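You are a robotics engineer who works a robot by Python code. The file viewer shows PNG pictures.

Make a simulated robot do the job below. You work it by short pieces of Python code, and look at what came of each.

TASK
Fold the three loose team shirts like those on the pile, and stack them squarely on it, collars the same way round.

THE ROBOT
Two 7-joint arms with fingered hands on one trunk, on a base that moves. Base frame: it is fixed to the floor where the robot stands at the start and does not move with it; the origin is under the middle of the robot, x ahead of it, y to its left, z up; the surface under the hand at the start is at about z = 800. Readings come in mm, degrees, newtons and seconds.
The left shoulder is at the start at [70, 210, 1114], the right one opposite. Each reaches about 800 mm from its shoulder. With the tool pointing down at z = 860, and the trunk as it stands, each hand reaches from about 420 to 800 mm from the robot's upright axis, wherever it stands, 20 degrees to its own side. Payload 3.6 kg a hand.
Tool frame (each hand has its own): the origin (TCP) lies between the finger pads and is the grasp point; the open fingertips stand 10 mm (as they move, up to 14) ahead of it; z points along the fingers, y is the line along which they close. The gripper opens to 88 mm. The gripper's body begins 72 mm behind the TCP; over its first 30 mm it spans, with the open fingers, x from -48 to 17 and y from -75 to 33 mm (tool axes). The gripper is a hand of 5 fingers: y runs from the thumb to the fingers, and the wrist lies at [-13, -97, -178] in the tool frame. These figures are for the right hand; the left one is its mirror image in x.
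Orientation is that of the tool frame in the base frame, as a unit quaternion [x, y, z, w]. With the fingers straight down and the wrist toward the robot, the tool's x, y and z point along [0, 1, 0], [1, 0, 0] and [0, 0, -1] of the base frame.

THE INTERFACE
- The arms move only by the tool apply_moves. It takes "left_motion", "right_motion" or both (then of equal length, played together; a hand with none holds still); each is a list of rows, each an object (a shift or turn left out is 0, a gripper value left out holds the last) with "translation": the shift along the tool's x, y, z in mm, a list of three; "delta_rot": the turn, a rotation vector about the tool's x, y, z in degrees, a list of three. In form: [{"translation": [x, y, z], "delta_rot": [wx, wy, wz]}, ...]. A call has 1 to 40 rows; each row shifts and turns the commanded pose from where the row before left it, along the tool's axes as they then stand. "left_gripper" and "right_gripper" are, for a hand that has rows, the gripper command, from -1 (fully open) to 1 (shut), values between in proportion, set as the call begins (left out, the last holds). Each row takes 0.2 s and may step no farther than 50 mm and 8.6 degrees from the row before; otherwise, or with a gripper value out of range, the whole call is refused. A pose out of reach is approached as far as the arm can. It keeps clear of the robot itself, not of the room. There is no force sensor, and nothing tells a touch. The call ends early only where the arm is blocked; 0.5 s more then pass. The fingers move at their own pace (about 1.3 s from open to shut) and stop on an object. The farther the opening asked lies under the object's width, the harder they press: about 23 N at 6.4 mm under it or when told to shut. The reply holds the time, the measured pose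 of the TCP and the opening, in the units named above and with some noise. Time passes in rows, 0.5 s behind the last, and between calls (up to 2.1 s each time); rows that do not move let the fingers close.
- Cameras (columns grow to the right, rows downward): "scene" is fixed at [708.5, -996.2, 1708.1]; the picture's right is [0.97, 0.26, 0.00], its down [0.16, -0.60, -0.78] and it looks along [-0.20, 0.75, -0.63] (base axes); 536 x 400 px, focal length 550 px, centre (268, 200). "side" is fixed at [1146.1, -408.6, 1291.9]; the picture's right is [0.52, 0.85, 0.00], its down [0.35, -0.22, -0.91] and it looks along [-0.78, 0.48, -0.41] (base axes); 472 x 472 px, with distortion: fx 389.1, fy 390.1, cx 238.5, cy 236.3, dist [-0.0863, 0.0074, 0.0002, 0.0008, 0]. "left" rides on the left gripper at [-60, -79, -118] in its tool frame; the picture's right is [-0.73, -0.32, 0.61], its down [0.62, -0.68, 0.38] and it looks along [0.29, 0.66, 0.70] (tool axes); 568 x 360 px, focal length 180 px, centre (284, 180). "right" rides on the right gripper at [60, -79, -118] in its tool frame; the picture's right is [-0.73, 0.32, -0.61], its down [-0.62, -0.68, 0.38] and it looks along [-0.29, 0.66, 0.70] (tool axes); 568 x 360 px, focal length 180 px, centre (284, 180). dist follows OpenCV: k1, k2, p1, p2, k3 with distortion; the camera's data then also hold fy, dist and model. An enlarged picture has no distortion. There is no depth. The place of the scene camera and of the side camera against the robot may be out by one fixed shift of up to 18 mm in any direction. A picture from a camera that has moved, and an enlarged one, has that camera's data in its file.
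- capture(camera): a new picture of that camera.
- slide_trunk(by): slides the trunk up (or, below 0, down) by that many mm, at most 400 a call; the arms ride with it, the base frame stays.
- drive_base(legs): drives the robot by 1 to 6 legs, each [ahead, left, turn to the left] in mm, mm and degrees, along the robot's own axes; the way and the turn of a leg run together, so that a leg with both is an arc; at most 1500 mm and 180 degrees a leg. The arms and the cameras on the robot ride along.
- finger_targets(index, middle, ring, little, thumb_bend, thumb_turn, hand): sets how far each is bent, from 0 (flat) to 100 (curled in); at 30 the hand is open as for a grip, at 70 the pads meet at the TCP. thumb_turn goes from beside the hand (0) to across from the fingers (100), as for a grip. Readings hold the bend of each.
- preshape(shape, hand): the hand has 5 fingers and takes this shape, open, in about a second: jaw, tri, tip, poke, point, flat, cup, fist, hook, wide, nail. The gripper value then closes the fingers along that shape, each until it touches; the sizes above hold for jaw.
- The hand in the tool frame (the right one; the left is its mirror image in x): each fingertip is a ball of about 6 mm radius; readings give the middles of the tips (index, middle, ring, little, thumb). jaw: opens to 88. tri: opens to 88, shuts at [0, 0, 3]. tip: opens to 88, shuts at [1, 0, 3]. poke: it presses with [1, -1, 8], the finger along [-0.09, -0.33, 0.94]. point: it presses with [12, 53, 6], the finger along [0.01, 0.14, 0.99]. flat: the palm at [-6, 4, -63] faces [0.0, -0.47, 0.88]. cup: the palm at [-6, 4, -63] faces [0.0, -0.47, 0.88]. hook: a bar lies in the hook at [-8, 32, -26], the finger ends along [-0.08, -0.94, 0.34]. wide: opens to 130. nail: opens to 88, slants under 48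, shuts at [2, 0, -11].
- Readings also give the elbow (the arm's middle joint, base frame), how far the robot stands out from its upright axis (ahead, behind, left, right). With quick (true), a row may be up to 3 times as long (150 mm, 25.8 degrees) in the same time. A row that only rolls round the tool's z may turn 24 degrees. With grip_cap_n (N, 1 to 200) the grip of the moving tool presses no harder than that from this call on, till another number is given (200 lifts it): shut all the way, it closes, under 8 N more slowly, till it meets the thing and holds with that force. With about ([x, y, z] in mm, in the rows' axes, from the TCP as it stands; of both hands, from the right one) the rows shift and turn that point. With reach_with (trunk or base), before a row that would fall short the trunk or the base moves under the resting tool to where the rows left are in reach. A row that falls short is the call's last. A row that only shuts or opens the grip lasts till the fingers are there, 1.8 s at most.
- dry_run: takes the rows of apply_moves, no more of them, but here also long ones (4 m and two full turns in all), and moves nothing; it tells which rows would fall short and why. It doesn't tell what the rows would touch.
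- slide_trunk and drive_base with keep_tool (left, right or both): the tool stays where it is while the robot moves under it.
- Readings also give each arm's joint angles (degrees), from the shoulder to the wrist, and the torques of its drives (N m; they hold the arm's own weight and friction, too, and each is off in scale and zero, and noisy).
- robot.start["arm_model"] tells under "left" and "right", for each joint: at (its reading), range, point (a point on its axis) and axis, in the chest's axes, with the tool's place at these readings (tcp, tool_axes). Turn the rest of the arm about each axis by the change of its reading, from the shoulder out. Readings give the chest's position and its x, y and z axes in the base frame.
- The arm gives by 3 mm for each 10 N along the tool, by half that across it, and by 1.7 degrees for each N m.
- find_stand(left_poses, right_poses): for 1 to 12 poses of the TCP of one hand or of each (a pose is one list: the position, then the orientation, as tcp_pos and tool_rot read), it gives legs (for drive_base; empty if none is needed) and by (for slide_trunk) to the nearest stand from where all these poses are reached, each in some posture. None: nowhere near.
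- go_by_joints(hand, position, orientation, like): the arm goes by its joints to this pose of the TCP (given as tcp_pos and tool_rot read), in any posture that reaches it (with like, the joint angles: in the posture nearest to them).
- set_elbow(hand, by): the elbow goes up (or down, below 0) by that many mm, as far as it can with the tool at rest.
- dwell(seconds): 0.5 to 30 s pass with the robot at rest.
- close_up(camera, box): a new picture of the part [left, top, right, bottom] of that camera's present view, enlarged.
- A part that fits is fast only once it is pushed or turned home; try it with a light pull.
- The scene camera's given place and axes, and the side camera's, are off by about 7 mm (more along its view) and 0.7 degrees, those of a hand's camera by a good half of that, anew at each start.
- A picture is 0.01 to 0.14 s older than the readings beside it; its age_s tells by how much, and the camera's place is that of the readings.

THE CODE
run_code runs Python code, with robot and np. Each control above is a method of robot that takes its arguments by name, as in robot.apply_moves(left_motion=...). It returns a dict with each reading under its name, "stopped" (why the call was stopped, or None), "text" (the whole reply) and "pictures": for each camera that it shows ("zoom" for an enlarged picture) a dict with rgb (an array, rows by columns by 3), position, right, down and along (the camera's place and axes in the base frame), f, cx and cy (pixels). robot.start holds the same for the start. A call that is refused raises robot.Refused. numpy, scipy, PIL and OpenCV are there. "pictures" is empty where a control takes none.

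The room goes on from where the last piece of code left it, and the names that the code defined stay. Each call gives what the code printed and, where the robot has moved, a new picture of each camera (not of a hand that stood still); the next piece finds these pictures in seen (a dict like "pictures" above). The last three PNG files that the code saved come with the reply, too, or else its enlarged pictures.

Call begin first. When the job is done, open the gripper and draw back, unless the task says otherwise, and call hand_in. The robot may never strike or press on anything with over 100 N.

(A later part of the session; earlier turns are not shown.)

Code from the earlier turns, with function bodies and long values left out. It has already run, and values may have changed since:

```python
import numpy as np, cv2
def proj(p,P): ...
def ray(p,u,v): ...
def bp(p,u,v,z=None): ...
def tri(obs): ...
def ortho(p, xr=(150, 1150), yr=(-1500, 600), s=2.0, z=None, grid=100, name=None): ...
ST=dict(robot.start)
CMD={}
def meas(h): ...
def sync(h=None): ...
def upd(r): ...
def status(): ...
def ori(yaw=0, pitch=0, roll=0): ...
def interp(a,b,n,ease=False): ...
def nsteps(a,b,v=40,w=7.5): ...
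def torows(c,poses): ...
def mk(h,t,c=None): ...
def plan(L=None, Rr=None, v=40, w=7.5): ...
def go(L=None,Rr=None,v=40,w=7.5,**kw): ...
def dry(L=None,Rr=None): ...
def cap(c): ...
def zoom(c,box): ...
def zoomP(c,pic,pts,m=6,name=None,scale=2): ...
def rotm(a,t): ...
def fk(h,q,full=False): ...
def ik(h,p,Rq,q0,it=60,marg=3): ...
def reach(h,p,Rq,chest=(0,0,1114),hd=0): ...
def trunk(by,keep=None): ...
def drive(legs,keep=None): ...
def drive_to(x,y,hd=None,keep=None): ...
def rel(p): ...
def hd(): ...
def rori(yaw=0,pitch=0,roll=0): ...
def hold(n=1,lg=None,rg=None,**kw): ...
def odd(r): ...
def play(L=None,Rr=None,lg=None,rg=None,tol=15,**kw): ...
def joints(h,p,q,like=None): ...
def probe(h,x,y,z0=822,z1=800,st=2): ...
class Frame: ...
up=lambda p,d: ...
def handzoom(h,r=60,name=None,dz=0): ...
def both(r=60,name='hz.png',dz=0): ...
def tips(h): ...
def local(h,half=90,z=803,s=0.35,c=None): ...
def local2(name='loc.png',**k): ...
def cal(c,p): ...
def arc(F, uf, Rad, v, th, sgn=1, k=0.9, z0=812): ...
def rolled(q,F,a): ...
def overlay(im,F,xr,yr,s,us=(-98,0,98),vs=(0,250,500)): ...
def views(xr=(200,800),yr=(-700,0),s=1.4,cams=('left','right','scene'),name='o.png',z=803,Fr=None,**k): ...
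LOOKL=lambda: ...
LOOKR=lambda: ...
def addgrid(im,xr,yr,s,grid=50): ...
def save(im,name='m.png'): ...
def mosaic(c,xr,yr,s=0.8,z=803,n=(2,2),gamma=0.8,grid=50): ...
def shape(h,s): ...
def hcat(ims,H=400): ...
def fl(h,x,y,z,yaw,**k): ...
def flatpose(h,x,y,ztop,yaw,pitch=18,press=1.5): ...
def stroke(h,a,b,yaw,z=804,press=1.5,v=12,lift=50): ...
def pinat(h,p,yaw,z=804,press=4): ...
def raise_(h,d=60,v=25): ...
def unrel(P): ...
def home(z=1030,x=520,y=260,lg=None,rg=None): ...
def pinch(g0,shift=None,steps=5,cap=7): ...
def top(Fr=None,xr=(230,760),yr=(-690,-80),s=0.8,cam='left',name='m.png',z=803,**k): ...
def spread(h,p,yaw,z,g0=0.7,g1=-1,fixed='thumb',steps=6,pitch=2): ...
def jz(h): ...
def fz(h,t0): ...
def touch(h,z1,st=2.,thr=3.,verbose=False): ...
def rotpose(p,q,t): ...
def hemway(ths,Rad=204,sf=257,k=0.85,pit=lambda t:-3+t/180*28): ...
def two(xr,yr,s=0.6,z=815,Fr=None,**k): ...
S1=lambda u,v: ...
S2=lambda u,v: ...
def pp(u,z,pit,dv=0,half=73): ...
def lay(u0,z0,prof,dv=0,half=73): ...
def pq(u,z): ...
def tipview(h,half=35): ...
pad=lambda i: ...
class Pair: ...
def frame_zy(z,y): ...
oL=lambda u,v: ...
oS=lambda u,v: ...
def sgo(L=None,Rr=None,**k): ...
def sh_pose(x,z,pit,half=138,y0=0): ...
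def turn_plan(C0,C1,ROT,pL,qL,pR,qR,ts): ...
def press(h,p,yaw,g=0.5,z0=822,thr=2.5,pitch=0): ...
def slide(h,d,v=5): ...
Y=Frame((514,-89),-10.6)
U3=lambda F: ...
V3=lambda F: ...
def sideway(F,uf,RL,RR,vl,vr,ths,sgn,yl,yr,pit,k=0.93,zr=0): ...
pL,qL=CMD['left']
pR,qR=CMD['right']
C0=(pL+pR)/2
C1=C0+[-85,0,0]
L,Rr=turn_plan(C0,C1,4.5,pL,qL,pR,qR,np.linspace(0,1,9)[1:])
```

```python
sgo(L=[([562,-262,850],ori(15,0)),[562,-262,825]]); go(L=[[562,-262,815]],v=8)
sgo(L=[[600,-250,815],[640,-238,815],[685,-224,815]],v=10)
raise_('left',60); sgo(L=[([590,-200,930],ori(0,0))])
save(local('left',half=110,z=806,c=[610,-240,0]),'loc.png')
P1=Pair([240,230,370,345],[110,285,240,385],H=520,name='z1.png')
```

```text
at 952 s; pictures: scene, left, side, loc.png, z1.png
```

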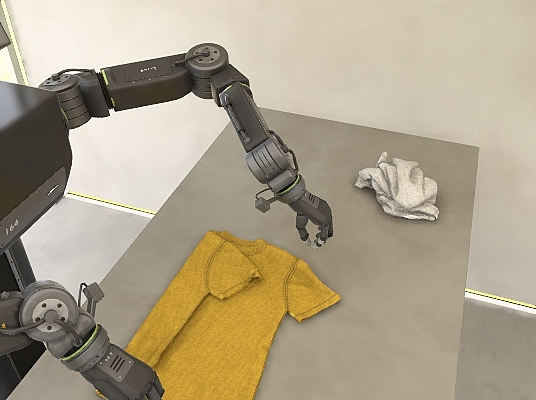

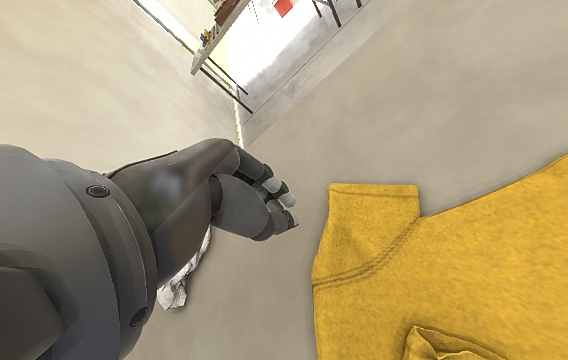

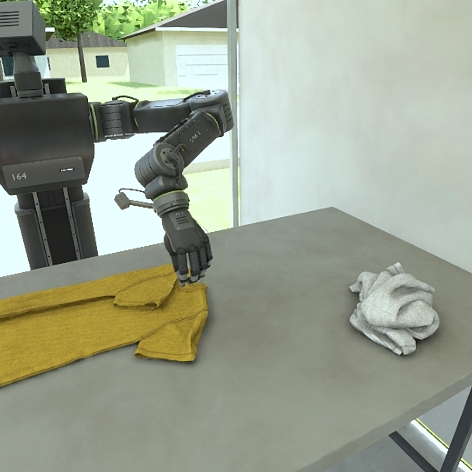

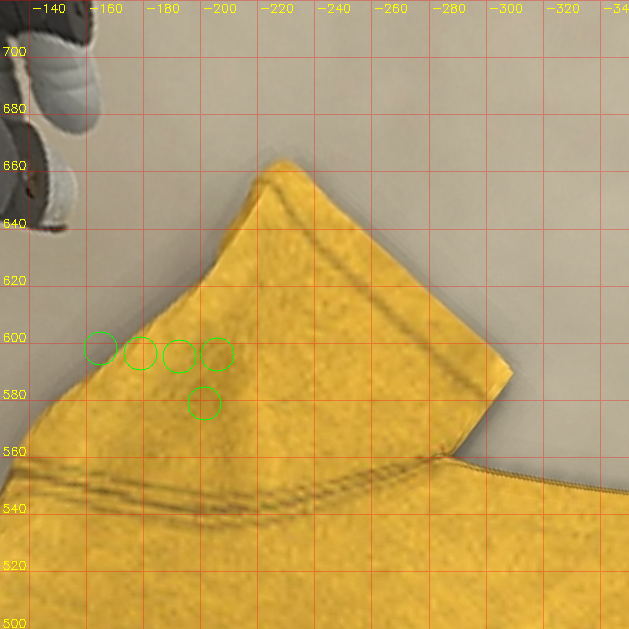

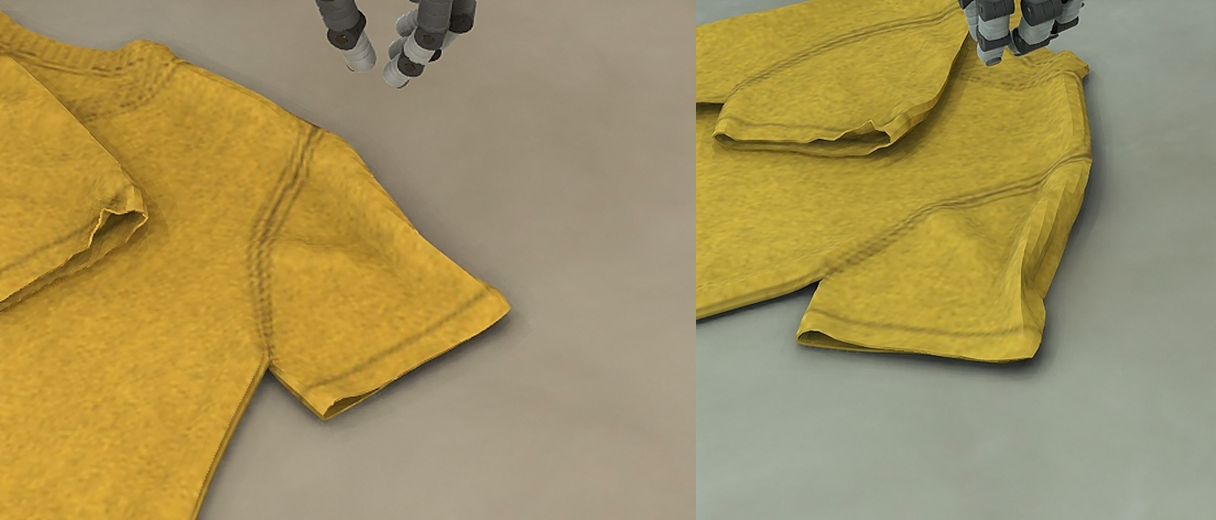

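```python
sgo(L=[(rel([450,280,1010]),rori(0))],Rr=[(rel([450,-280,1010]),rori(0))],lg=0.25,rg=0.3)
Y2=Frame((423.4,-87),-8.1)
two((200,720),(-640,-20),s=0.85,z=806,Fr=Y2,us=(-98,0,98),vs=(0,257,480))
```

```text
at 954 s; pictures: scene, right, left, side, m.png
```

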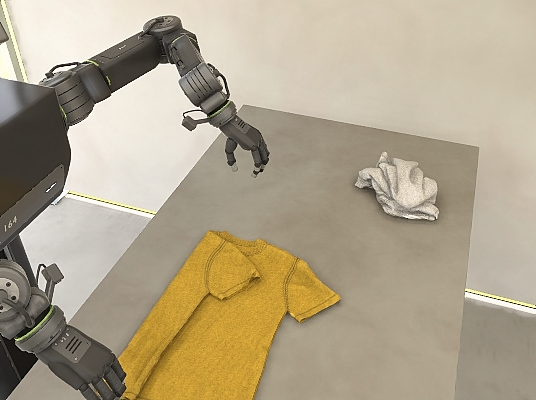

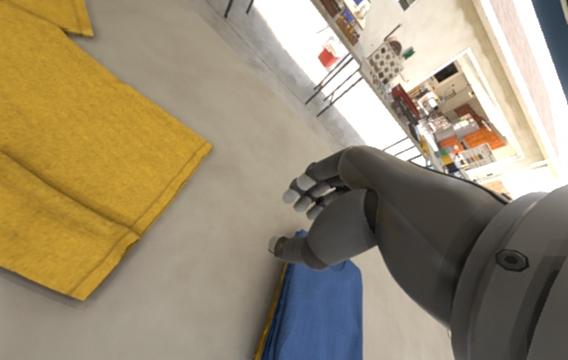

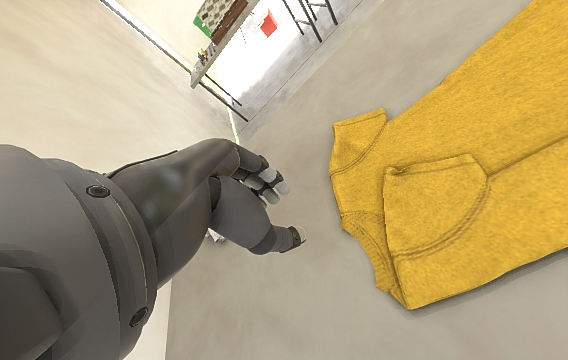

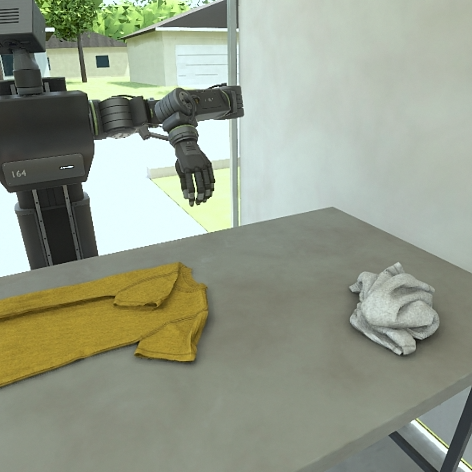

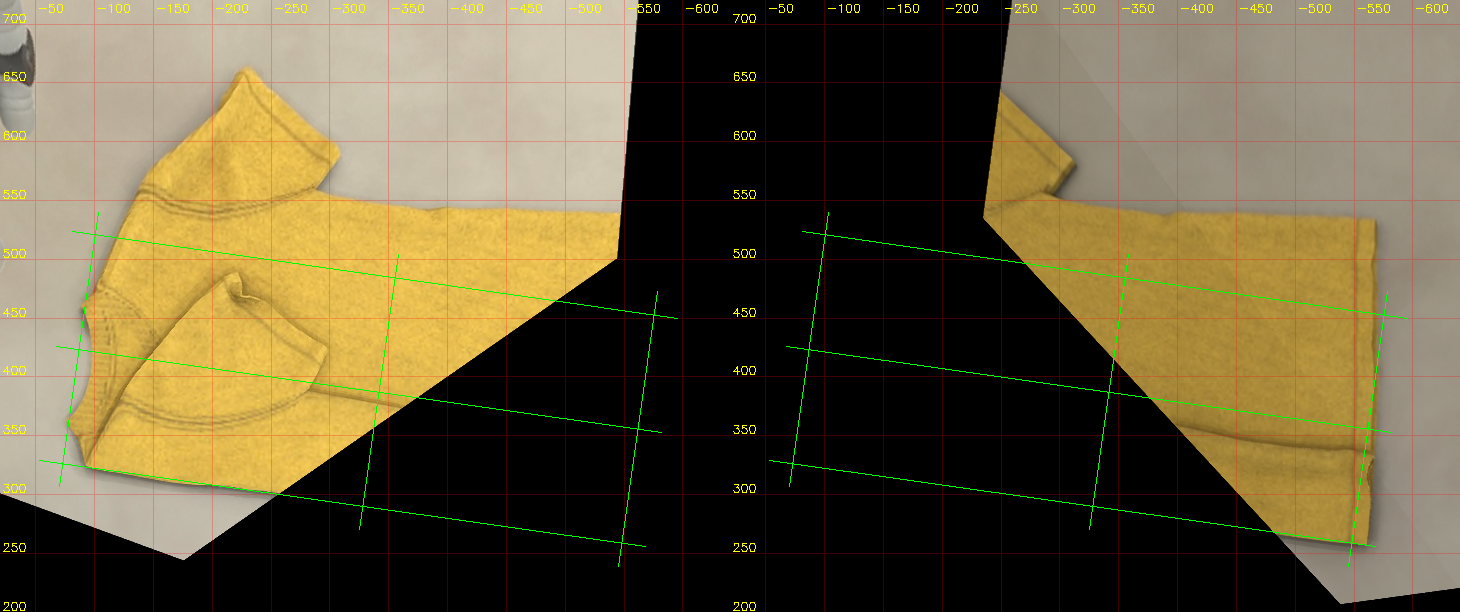

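```python
spread('left',(424,-134),-8,811,g0=0.1,g1=-0.55,fixed='fingers',steps=6,pitch=1)
sgo(L=[(rel([450,280,1010]),rori(0))],lg=0.25)
two((200,720),(-640,-20),s=0.85,z=806,Fr=Y2,us=(-98,0,98),vs=(0,257,480))
```

```text
spread err [-0.4 -2.8  1. ]
at 965 s; pictures: scene, left, side, m.png
```

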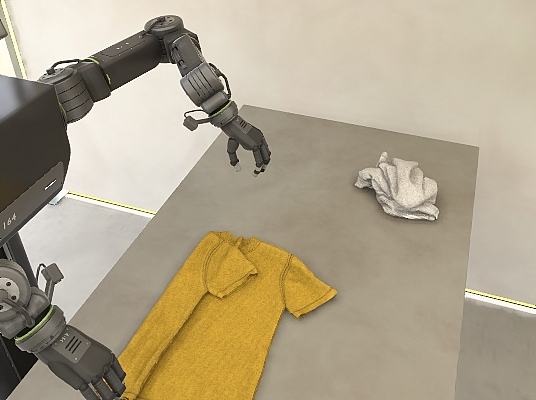

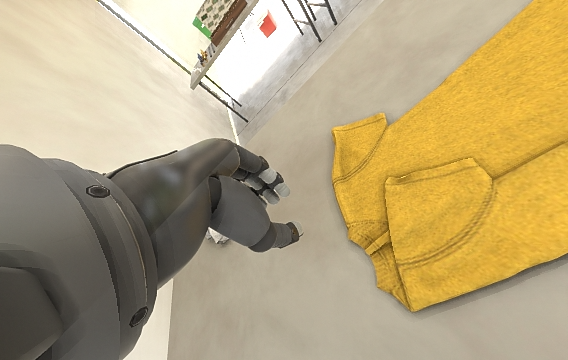

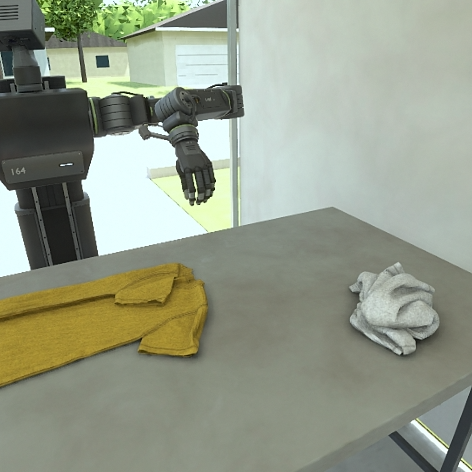

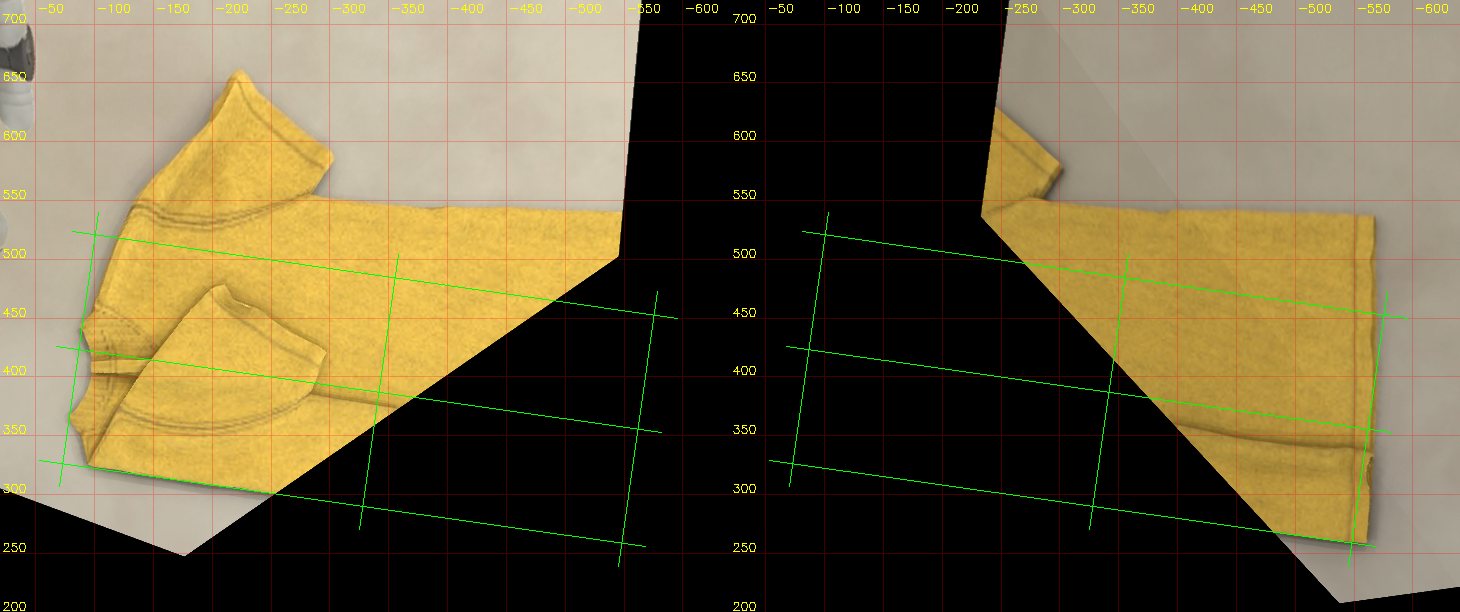

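```python
press('left',(490,-140),-8,g=0.8,z0=820,thr=2.0)
slide('left',(26,-3),v=5)
raise_('left',50)
sgo(L=[(rel([450,280,1010]),rori(0))],lg=0.25)
two((200,720),(-640,-20),s=0.85,z=806,Fr=Y2,us=(-98,0,98),vs=(0,257,480))
```

```text
left touch [(816, 0.1), (814, -0.3), (812, 0.3), (810, 4.0)]
at 974 s; pictures: scene, side, m.png
```

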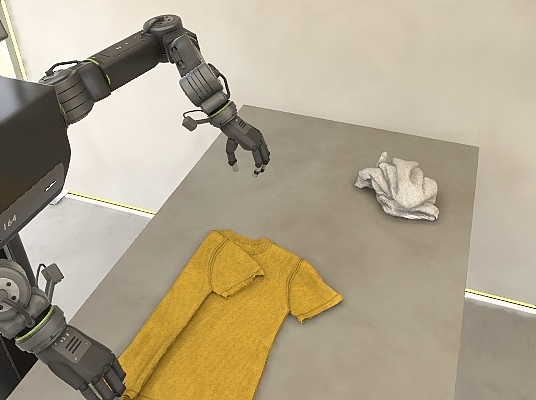

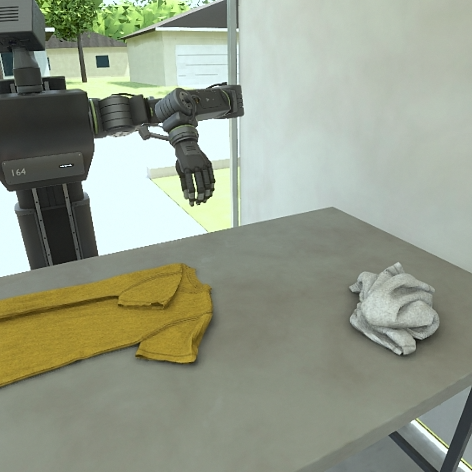

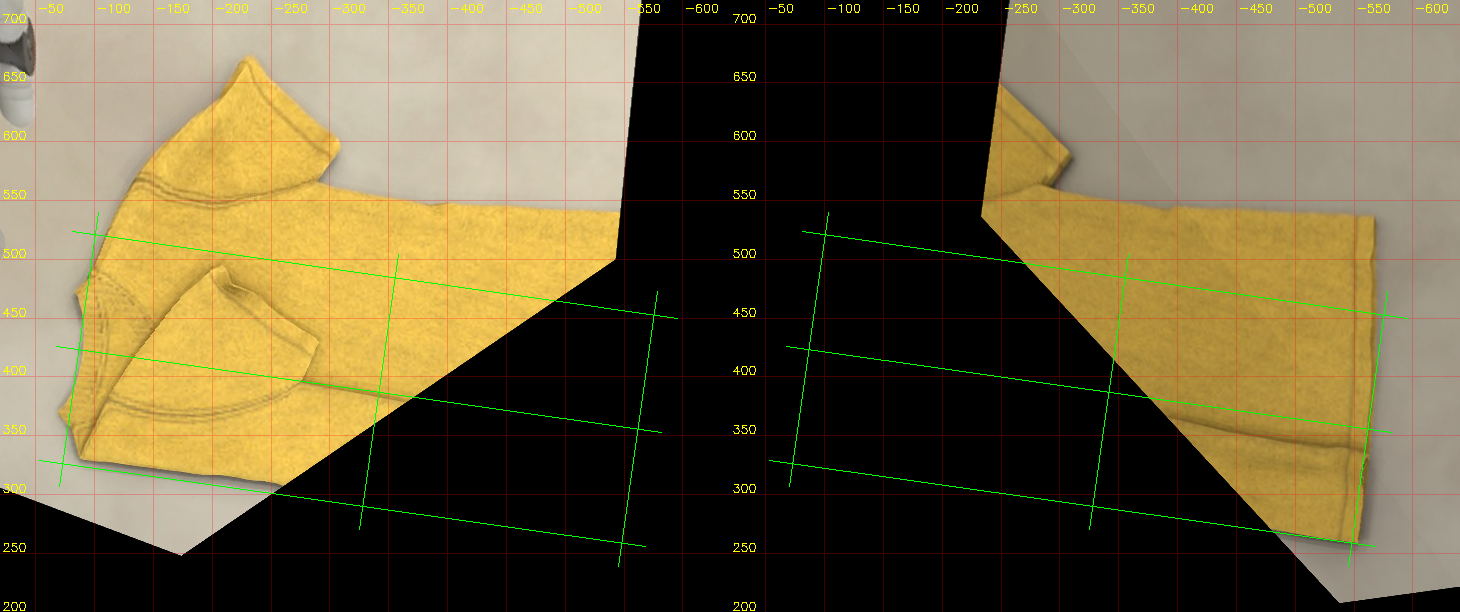

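```python
Y2=Frame((429.8,-78.3),-8.8)
pl=np.array([655,-238,850.]); pr=np.array([526,-532,850.])
sgo(L=[(up(pl,60),ori(-22,-4)),pl],Rr=[(up(pr,60),ori(-4,-4)),pr],lg=0.25,rg=0.3)
local2(z=802)
```

```text
at 977 s; pictures: scene, right, left, side, loc.png
```

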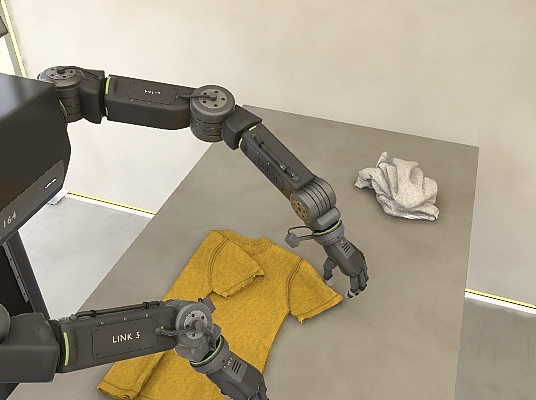

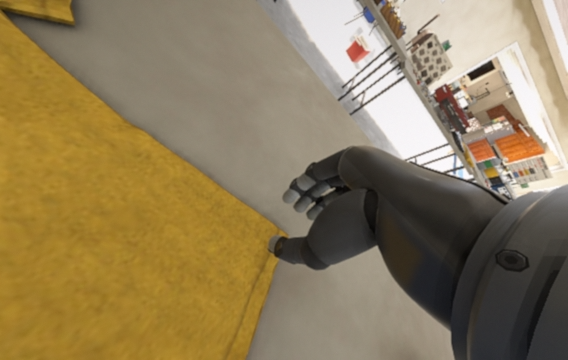

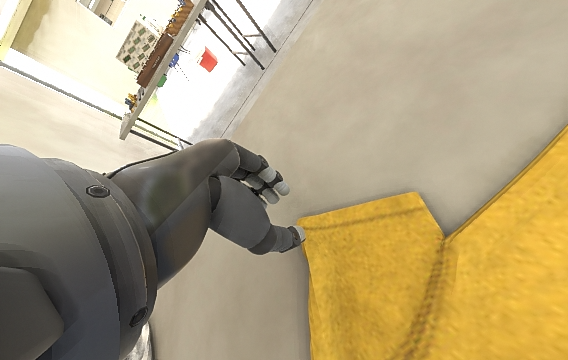

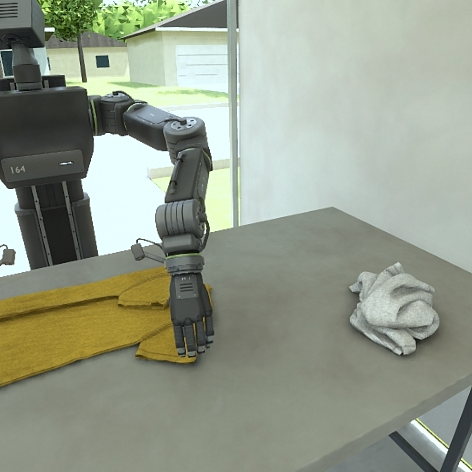

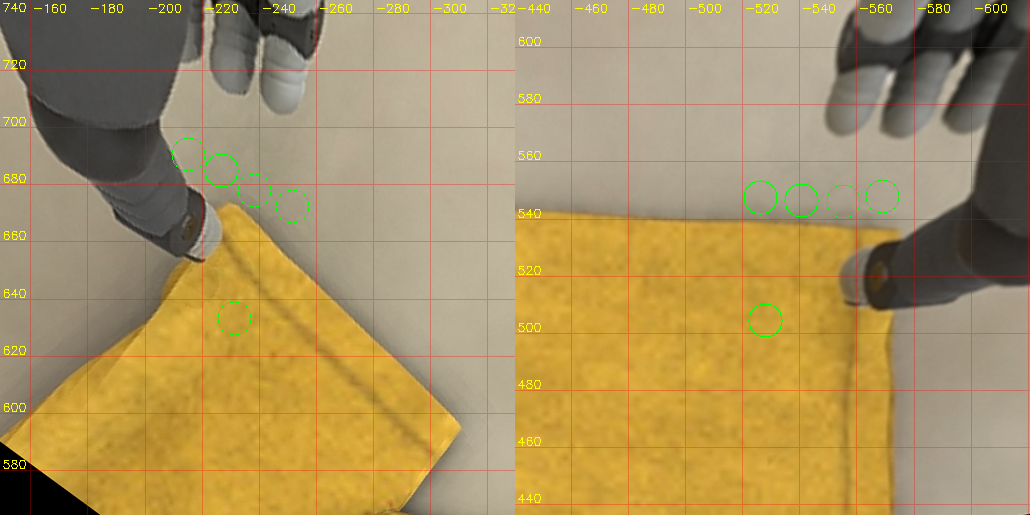

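```python
pl=CMD['left'][0]+[2,-1,0]; pr=CMD['right'][0]+[3,-6,0]
pl[2]=pr[2]=825; go(L=[pl],Rr=[pr]); pl[2]=pr[2]=809; go(L=[pl],Rr=[pr],v=8)
dv=lambda a:np.array([np.cos(np.radians(a)),np.sin(np.radians(a)),0])
pinch({'left':0.25,'right':0.3},{'left':-16*dv(-22),'right':-15*dv(-4)},steps=5,cap=11)
ul,vl=Y2.uv(CMD['left'][0]); ur,vr=Y2.uv(CMD['right'][0]); print(ul,vl,ur,vr)
go(L=[CMD['left'][0]+[-2,0,25]],Rr=[CMD['right'][0]+[-1,0,14]],v=10)
print(ST['left_finger_gap'],ST['right_finger_gap']); _=both(60)
```

```text
{'left': 3.1, 'right': 0.0}
233.53304970953118 120.39630497295708 153.41245149052776 440.36755964158846
3.1 0.0
at 986 s; pictures: scene, right, left, side, hz.png
```

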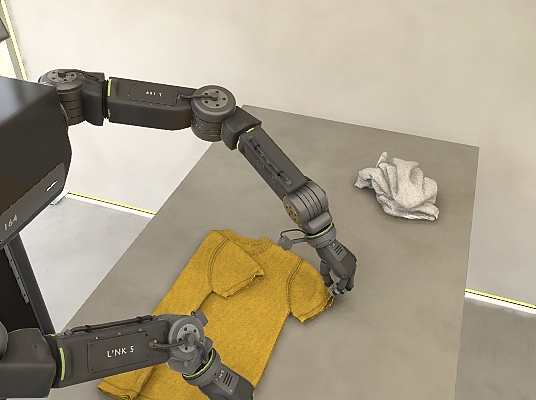

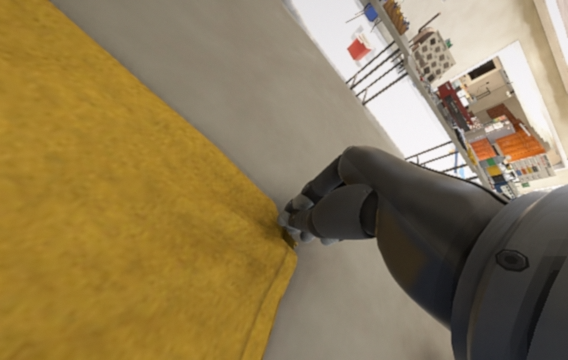

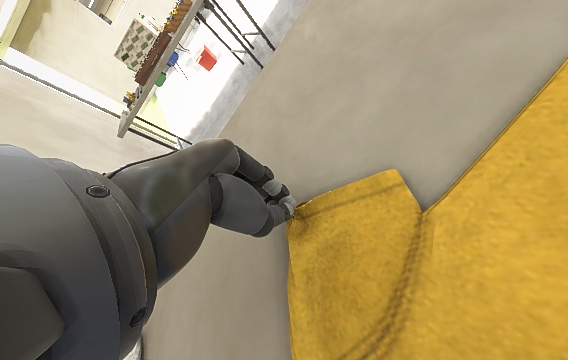

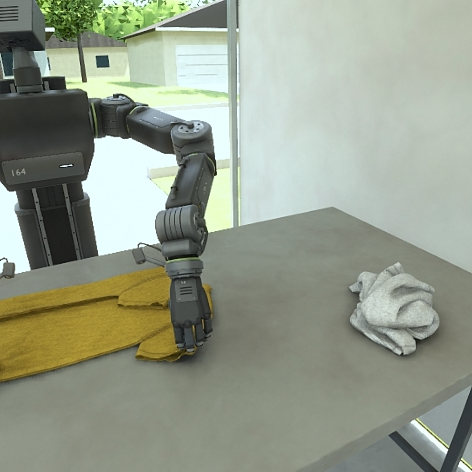

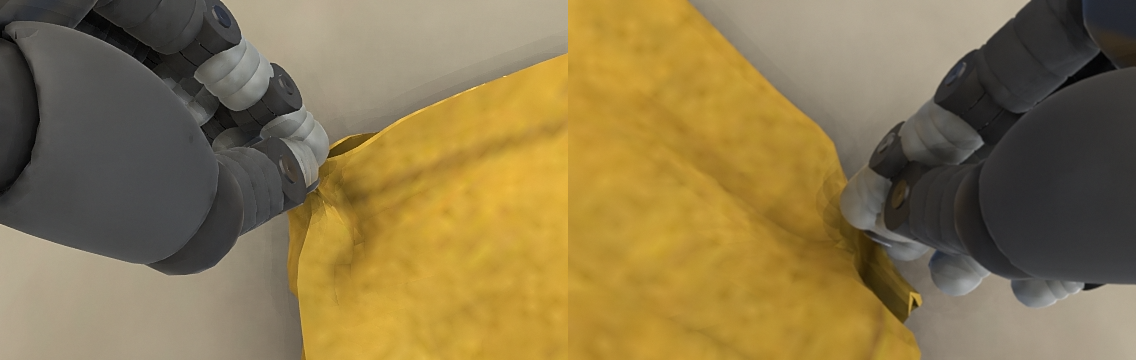

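```python
print(tips('right').round(), {k:v for k,v in ST.items() if 'right' in k and ('bend' in k or 'finger' in k)})
go(Rr=[CMD['right'][0]+[-4,0,16]],v=8)
a=zoom('side',[0,330,130,430]); b=handzoom('right',60); save(hcat([a['rgb'],b['rgb']]),'z1.png')
```

```text
[[ 512. -533.  818.]
 [ 512. -545.  817.]
 [ 510. -558.  820.]
 [ 512. -572.  832.]
 [ 515. -540.  818.]] {'right_finger_gap': 0.0, 'right_bend': [71.0, 71.0, 72.0, 72.0, 70.0, 100.0], 'right_fingertips': [[2.9, -0.9, 2.7], [-10.0, 0.2, 3.2], [-22.6, -1.2, 0.4], [-36.0, 0.9, -11.3], [-4.1, 2.2, 2.0]]}
at 990 s; pictures: scene, right, side, z1.png
```

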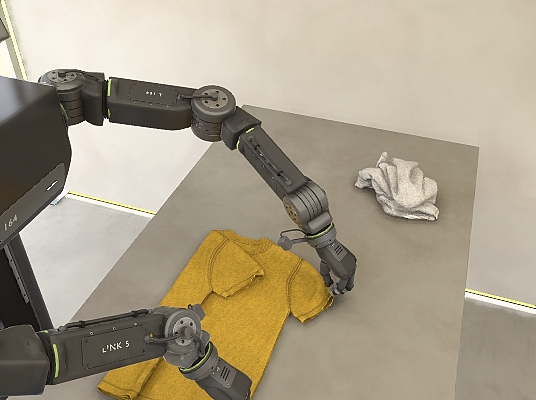

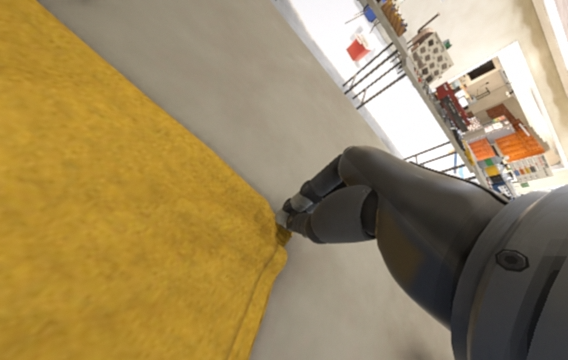

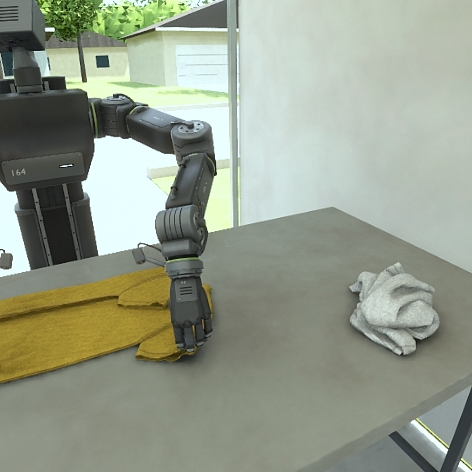

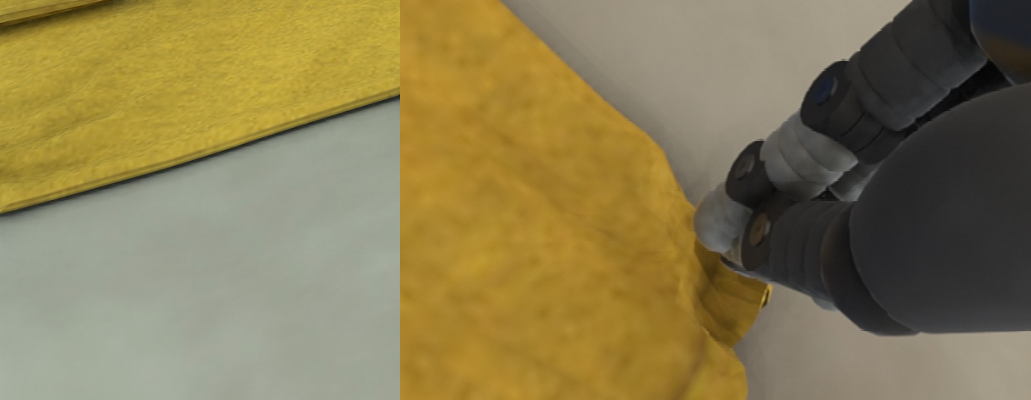

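```python
go(Rr=[[520,-535,860]],rg=0.2); hold(3,rg=0.2)
save(local('right',z=802,half=100),'loc.png'); print(tips('right').round())
```

```text
[[ 545. -531.  853.]
 [ 543. -545.  853.]
 [ 544. -558.  857.]
 [ 546. -571.  866.]
 [ 498. -532.  858.]]
at 995 s; pictures: scene, right, side, loc.png
```

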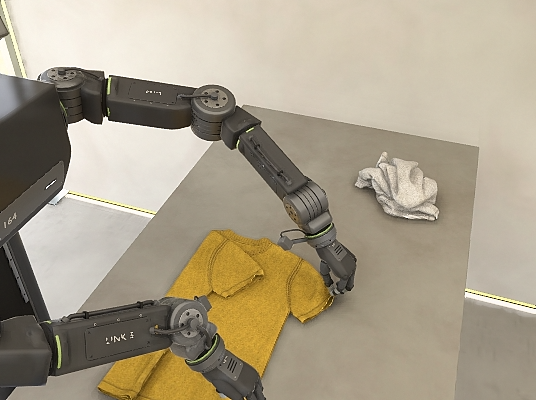

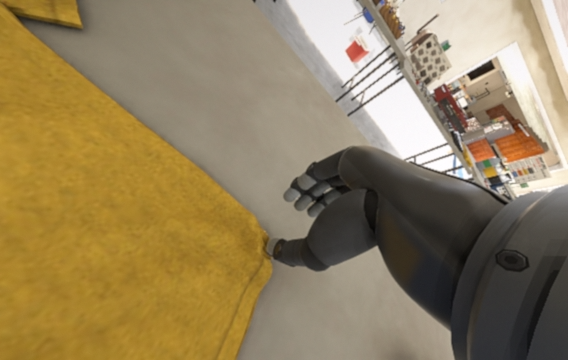

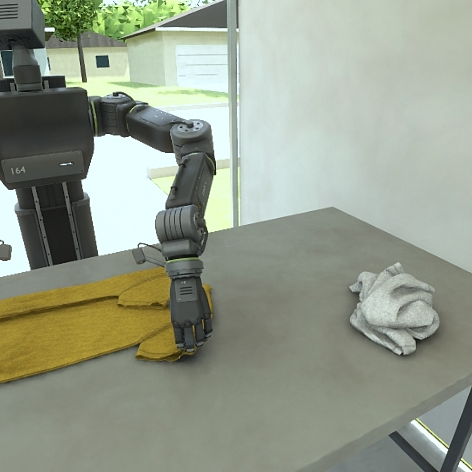

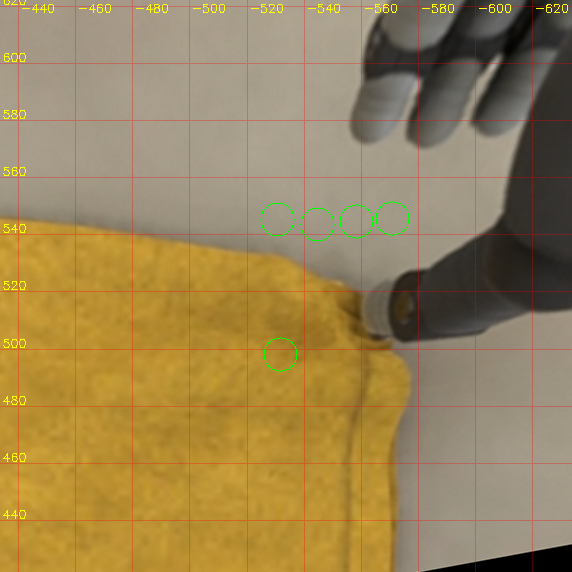

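```python
sgo(Rr=[([545,-590,870],ori(-4,0))])
pic=cap('right'); z=zoomP('right',pic,[[470,-500,800],[560,-500,800],[470,-600,800],[560,-600,830]],name='z1.png',scale=1.5)
save(local('right',z=802,half=80,c=[510,-550,0]),'loc.png')
```

```text
at 999 s; pictures: scene, right, side, z1.png, loc.png
```

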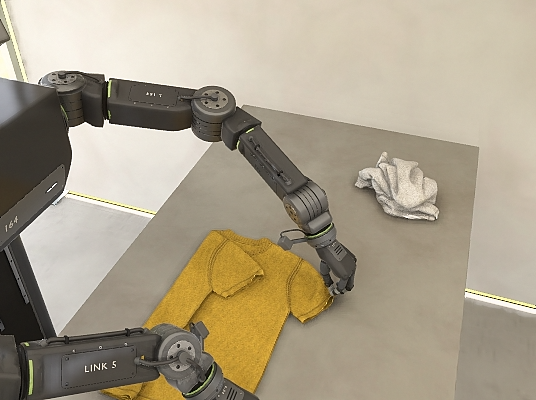

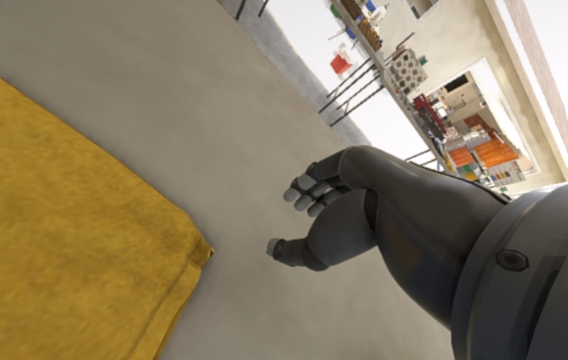

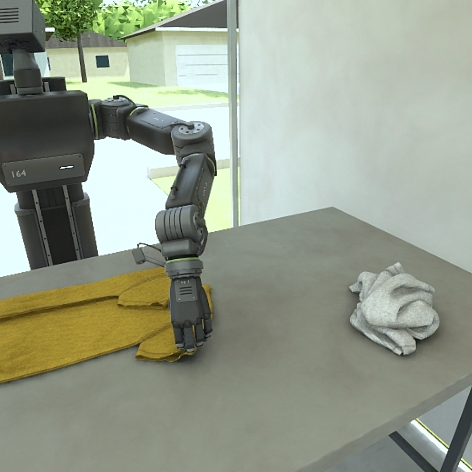

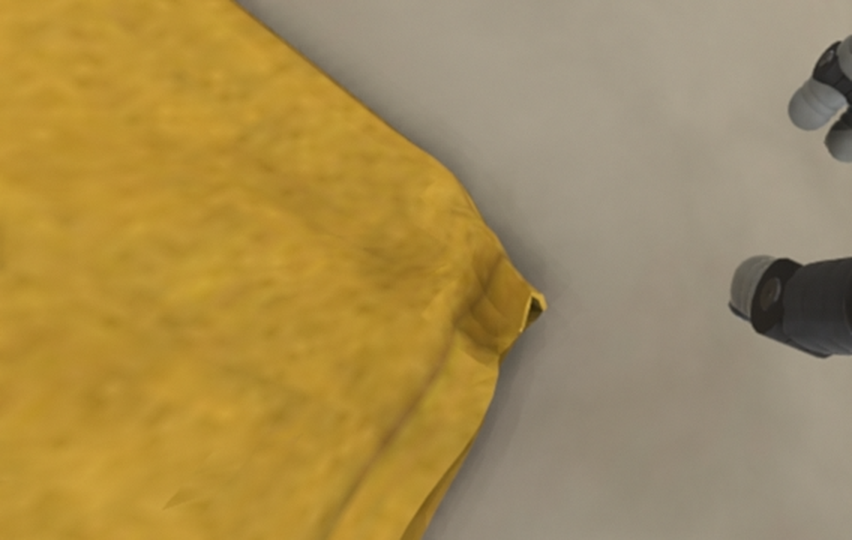

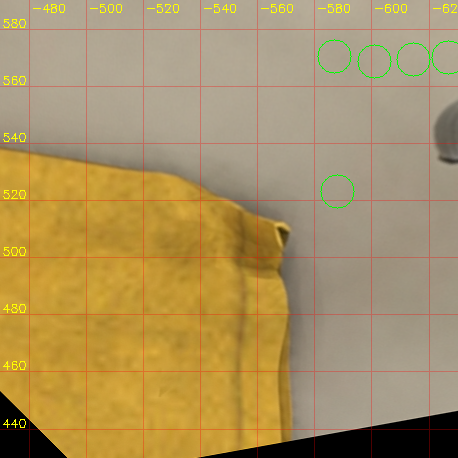

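```python
press('right',(512,-538),-4,g=0.9,z0=824,thr=2.0)
slide('right',(20,0),v=5)
raise_('right',45)
go(Rr=[([524,-536,852],ori(-4,0))],rg=0.25); hold(2,rg=0.25)
save(local('right',z=802,half=80),'loc.png'); print(tips('right').round(), ST['left_finger_gap'])
```

```text
right touch [(820, 0.1), (818, -0.2), (816, 0.3), (814, 0.4), (812, 2.4)]
[[ 548. -531.  848.]
 [ 546. -545.  849.]
 [ 546. -560.  853.]
 [ 547. -572.  862.]
 [ 501. -533.  850.]] 3.1
at 1012 s; pictures: scene, right, side, loc.png
```

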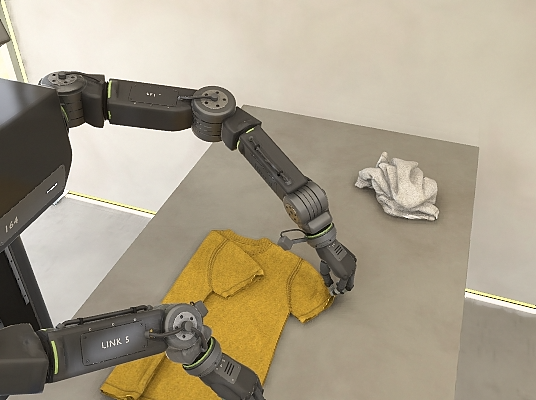

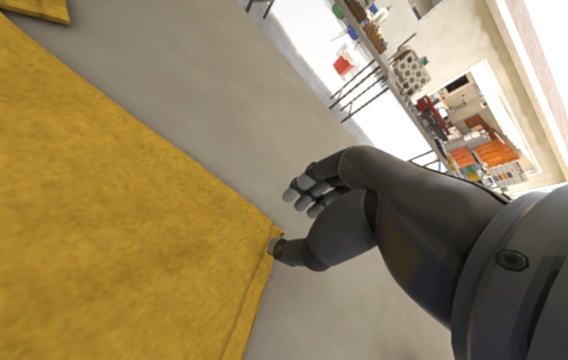

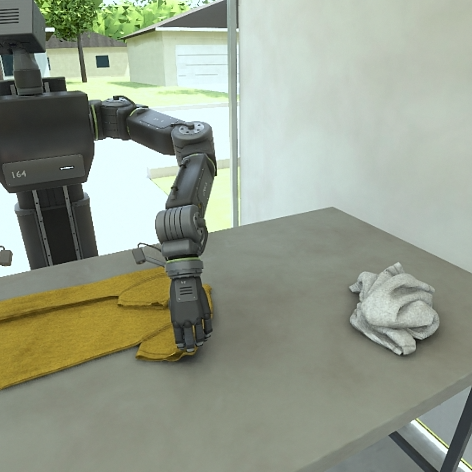

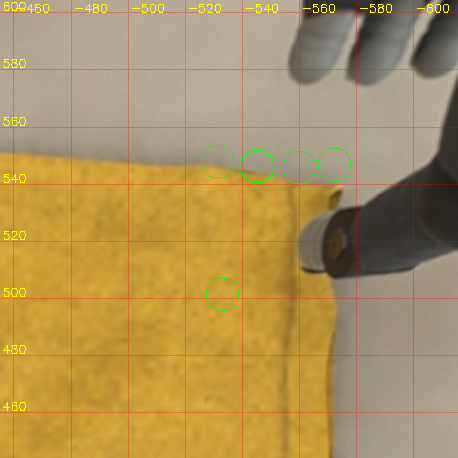

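```python
go(Rr=[[534,-538,825]]); go(Rr=[[534,-538,808]],v=8)
pinch({'right':0.25},{'right':-15*dv(-4)},steps=5,cap=11)
go(Rr=[CMD['right'][0]+[-1,0,16]],v=10)
print(ST['left_finger_gap'],ST['right_finger_gap'],Y2.uv(CMD['right'][0])); _=both(60)
```

```text
{'right': 7.5}
3.1 7.7 [157.36536502 439.7556163 ]
at 1021 s; pictures: scene, right, side, hz.png
```

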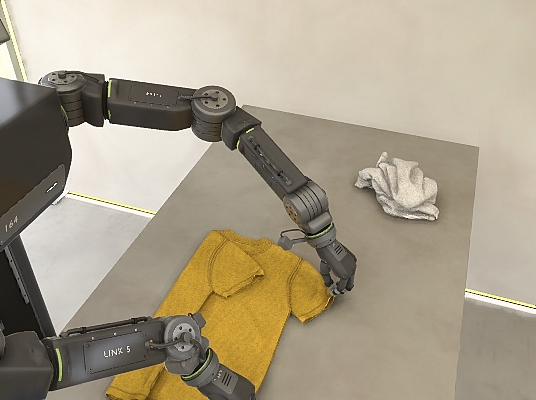

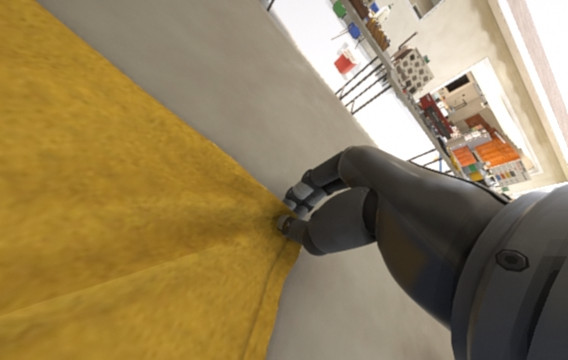

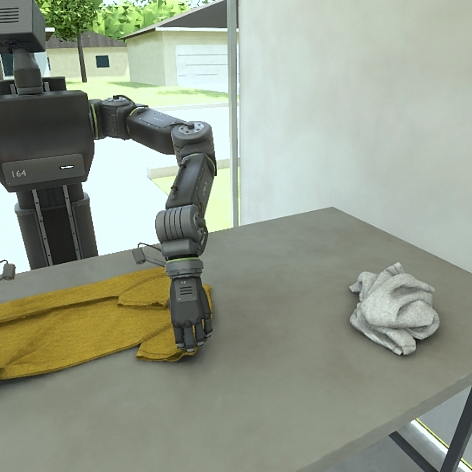

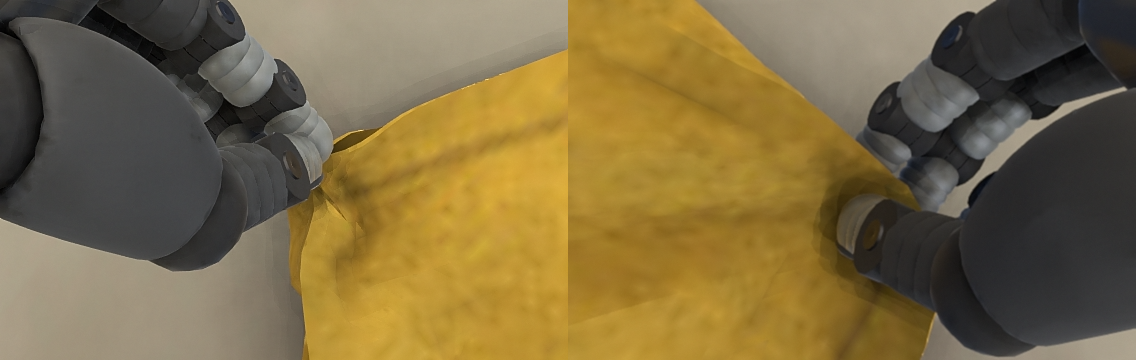

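```python
views((200,720),(-640,-20),s=0.9,cams=('scene','side'),z=804,Fr=Y2,us=(-98,0,98),vs=(0,257,480))
```

```text
at 1023 s; pictures: o.png
```

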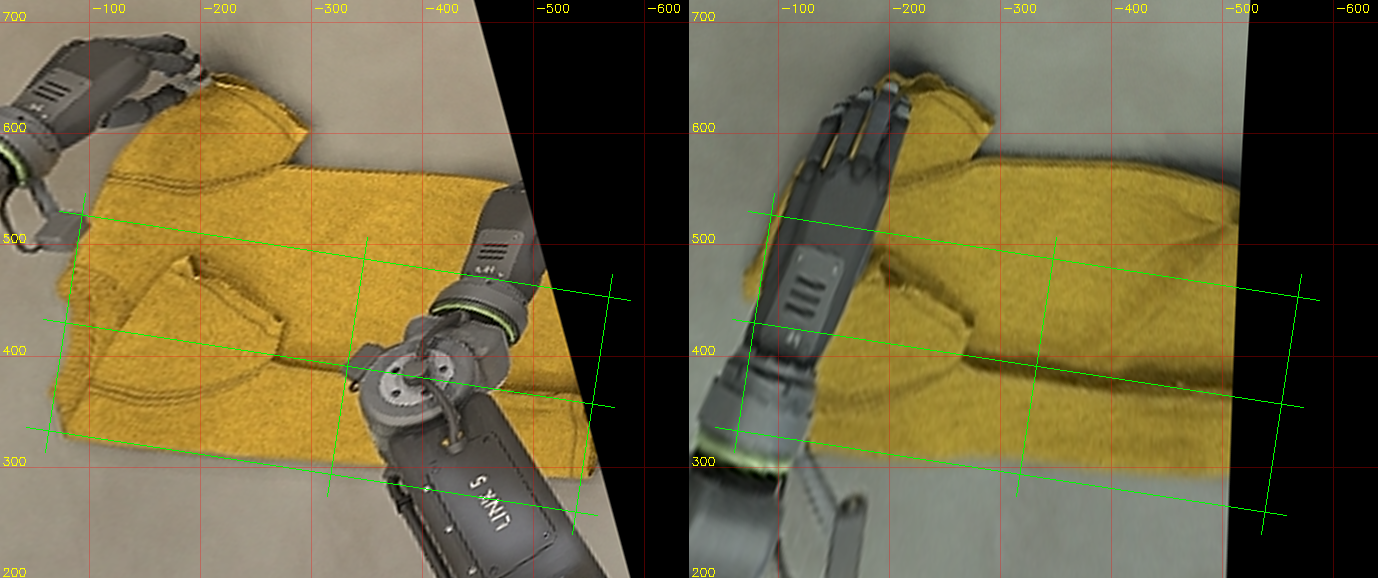

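```python
Y2=Frame((424.2,-76.4),-4.3)
ul,vl=Y2.uv(CMD['left'][0]); ur,vr=Y2.uv(CMD['right'][0]); print(ul,vl,ur,vr)
uf=101; RL=ul+3-uf; RR=51
def farway(ths,thr):
    L=[(arc(Y2,uf,RL,vl,t,sgn=-1,k=0.93),ori(Y2.ang-17*np.cos(np.radians(t)),-4+t/180*0)) for t in ths]
    Rr=[(up(arc(Y2,uf,RR,vr,t,sgn=-1,k=0.93),8*t/180),ori(Y2.ang,0)) for t in thr]
    return L,Rr
sgo(*farway([25,45,65,85,100],[55,62,72,87,100]),v=20)
drive([[-90,0,0]],keep='both')
print(ST['left_finger_gap'],ST['right_finger_gap']); status()
```

```text
227.09928609950026 139.97268358485954 128.10412844685405 452.2215116139603
3.1 7.7
left [ 493.9 -223.6  932.3] err [0. 0. 0.] rot err 0.0 gap 3.1 J [94.8, 36.1, -103.2, 87.7, 63.9, -63.0, 65.7]
right [ 483.3 -533.2  860.3] err [0. 0. 0.] rot err 0.0 gap 7.7 J [90.7, 31.6, -111.8, 80.3, 58.1, -47.3, 65.7]
t 1031.1 base [-147.8, -314.0, -6.4] chest [-143.2, -315.6, 1150.8]
at 1031 s; pictures: scene, right, left, side
```

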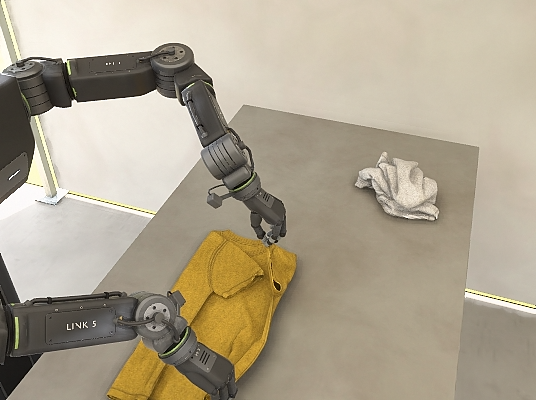

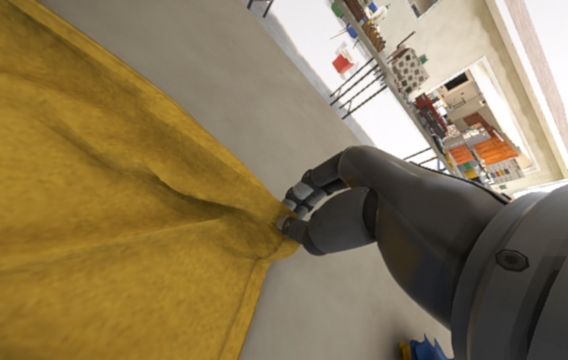

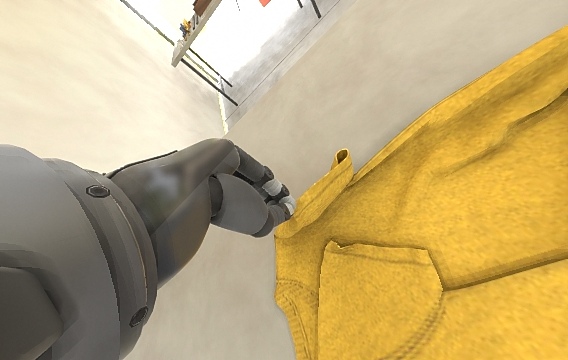

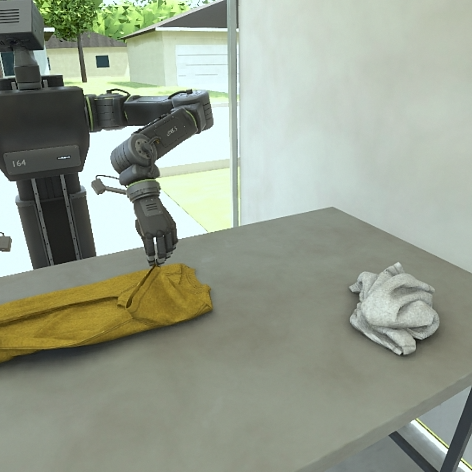

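```python
P1=Pair([150,215,330,400],[0,250,230,380],H=520,name='z1.png'); _=both(90)
```

```text
at 1031 s; pictures: z1.png, hz.png
```

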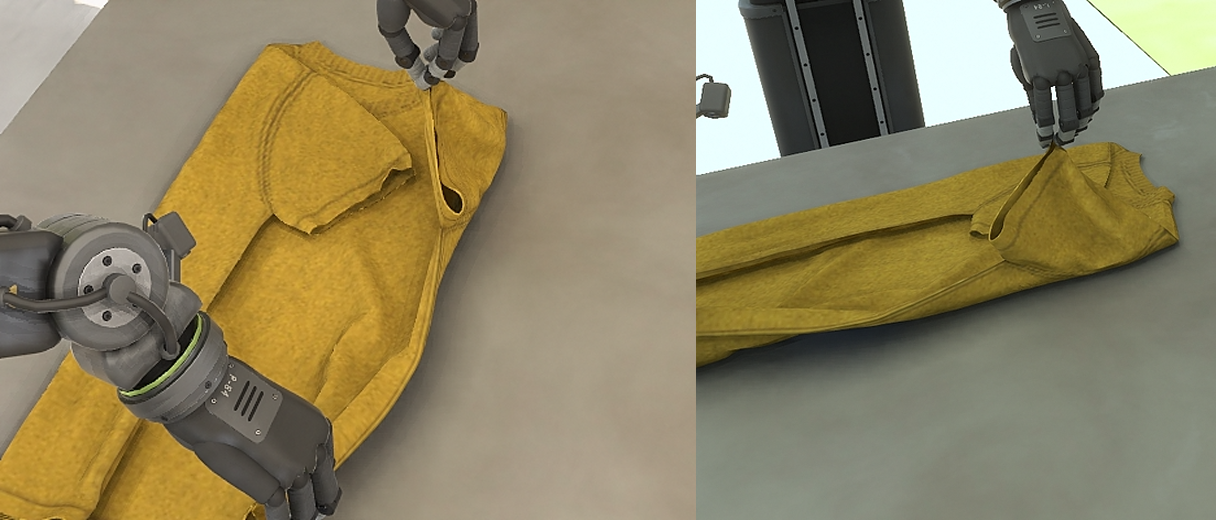

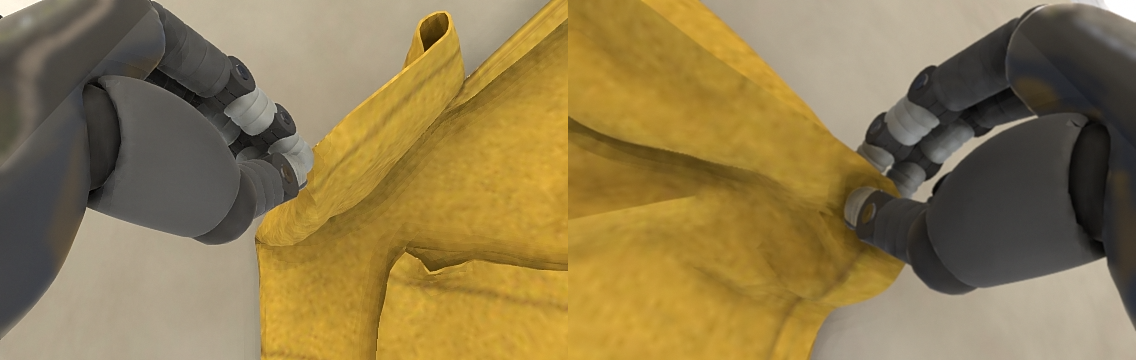

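```python
go(Rr=[CMD['right'][0]+[8,-10,16]],v=6)
print(ST['left_finger_gap'],ST['right_finger_gap'])
P1=Pair([100,215,330,400],[0,250,230,380],H=520,name='z1.png'); _=both(120)
```

```text
3.1 7.7
at 1032 s; pictures: scene, right, side, z1.png, hz.png
```

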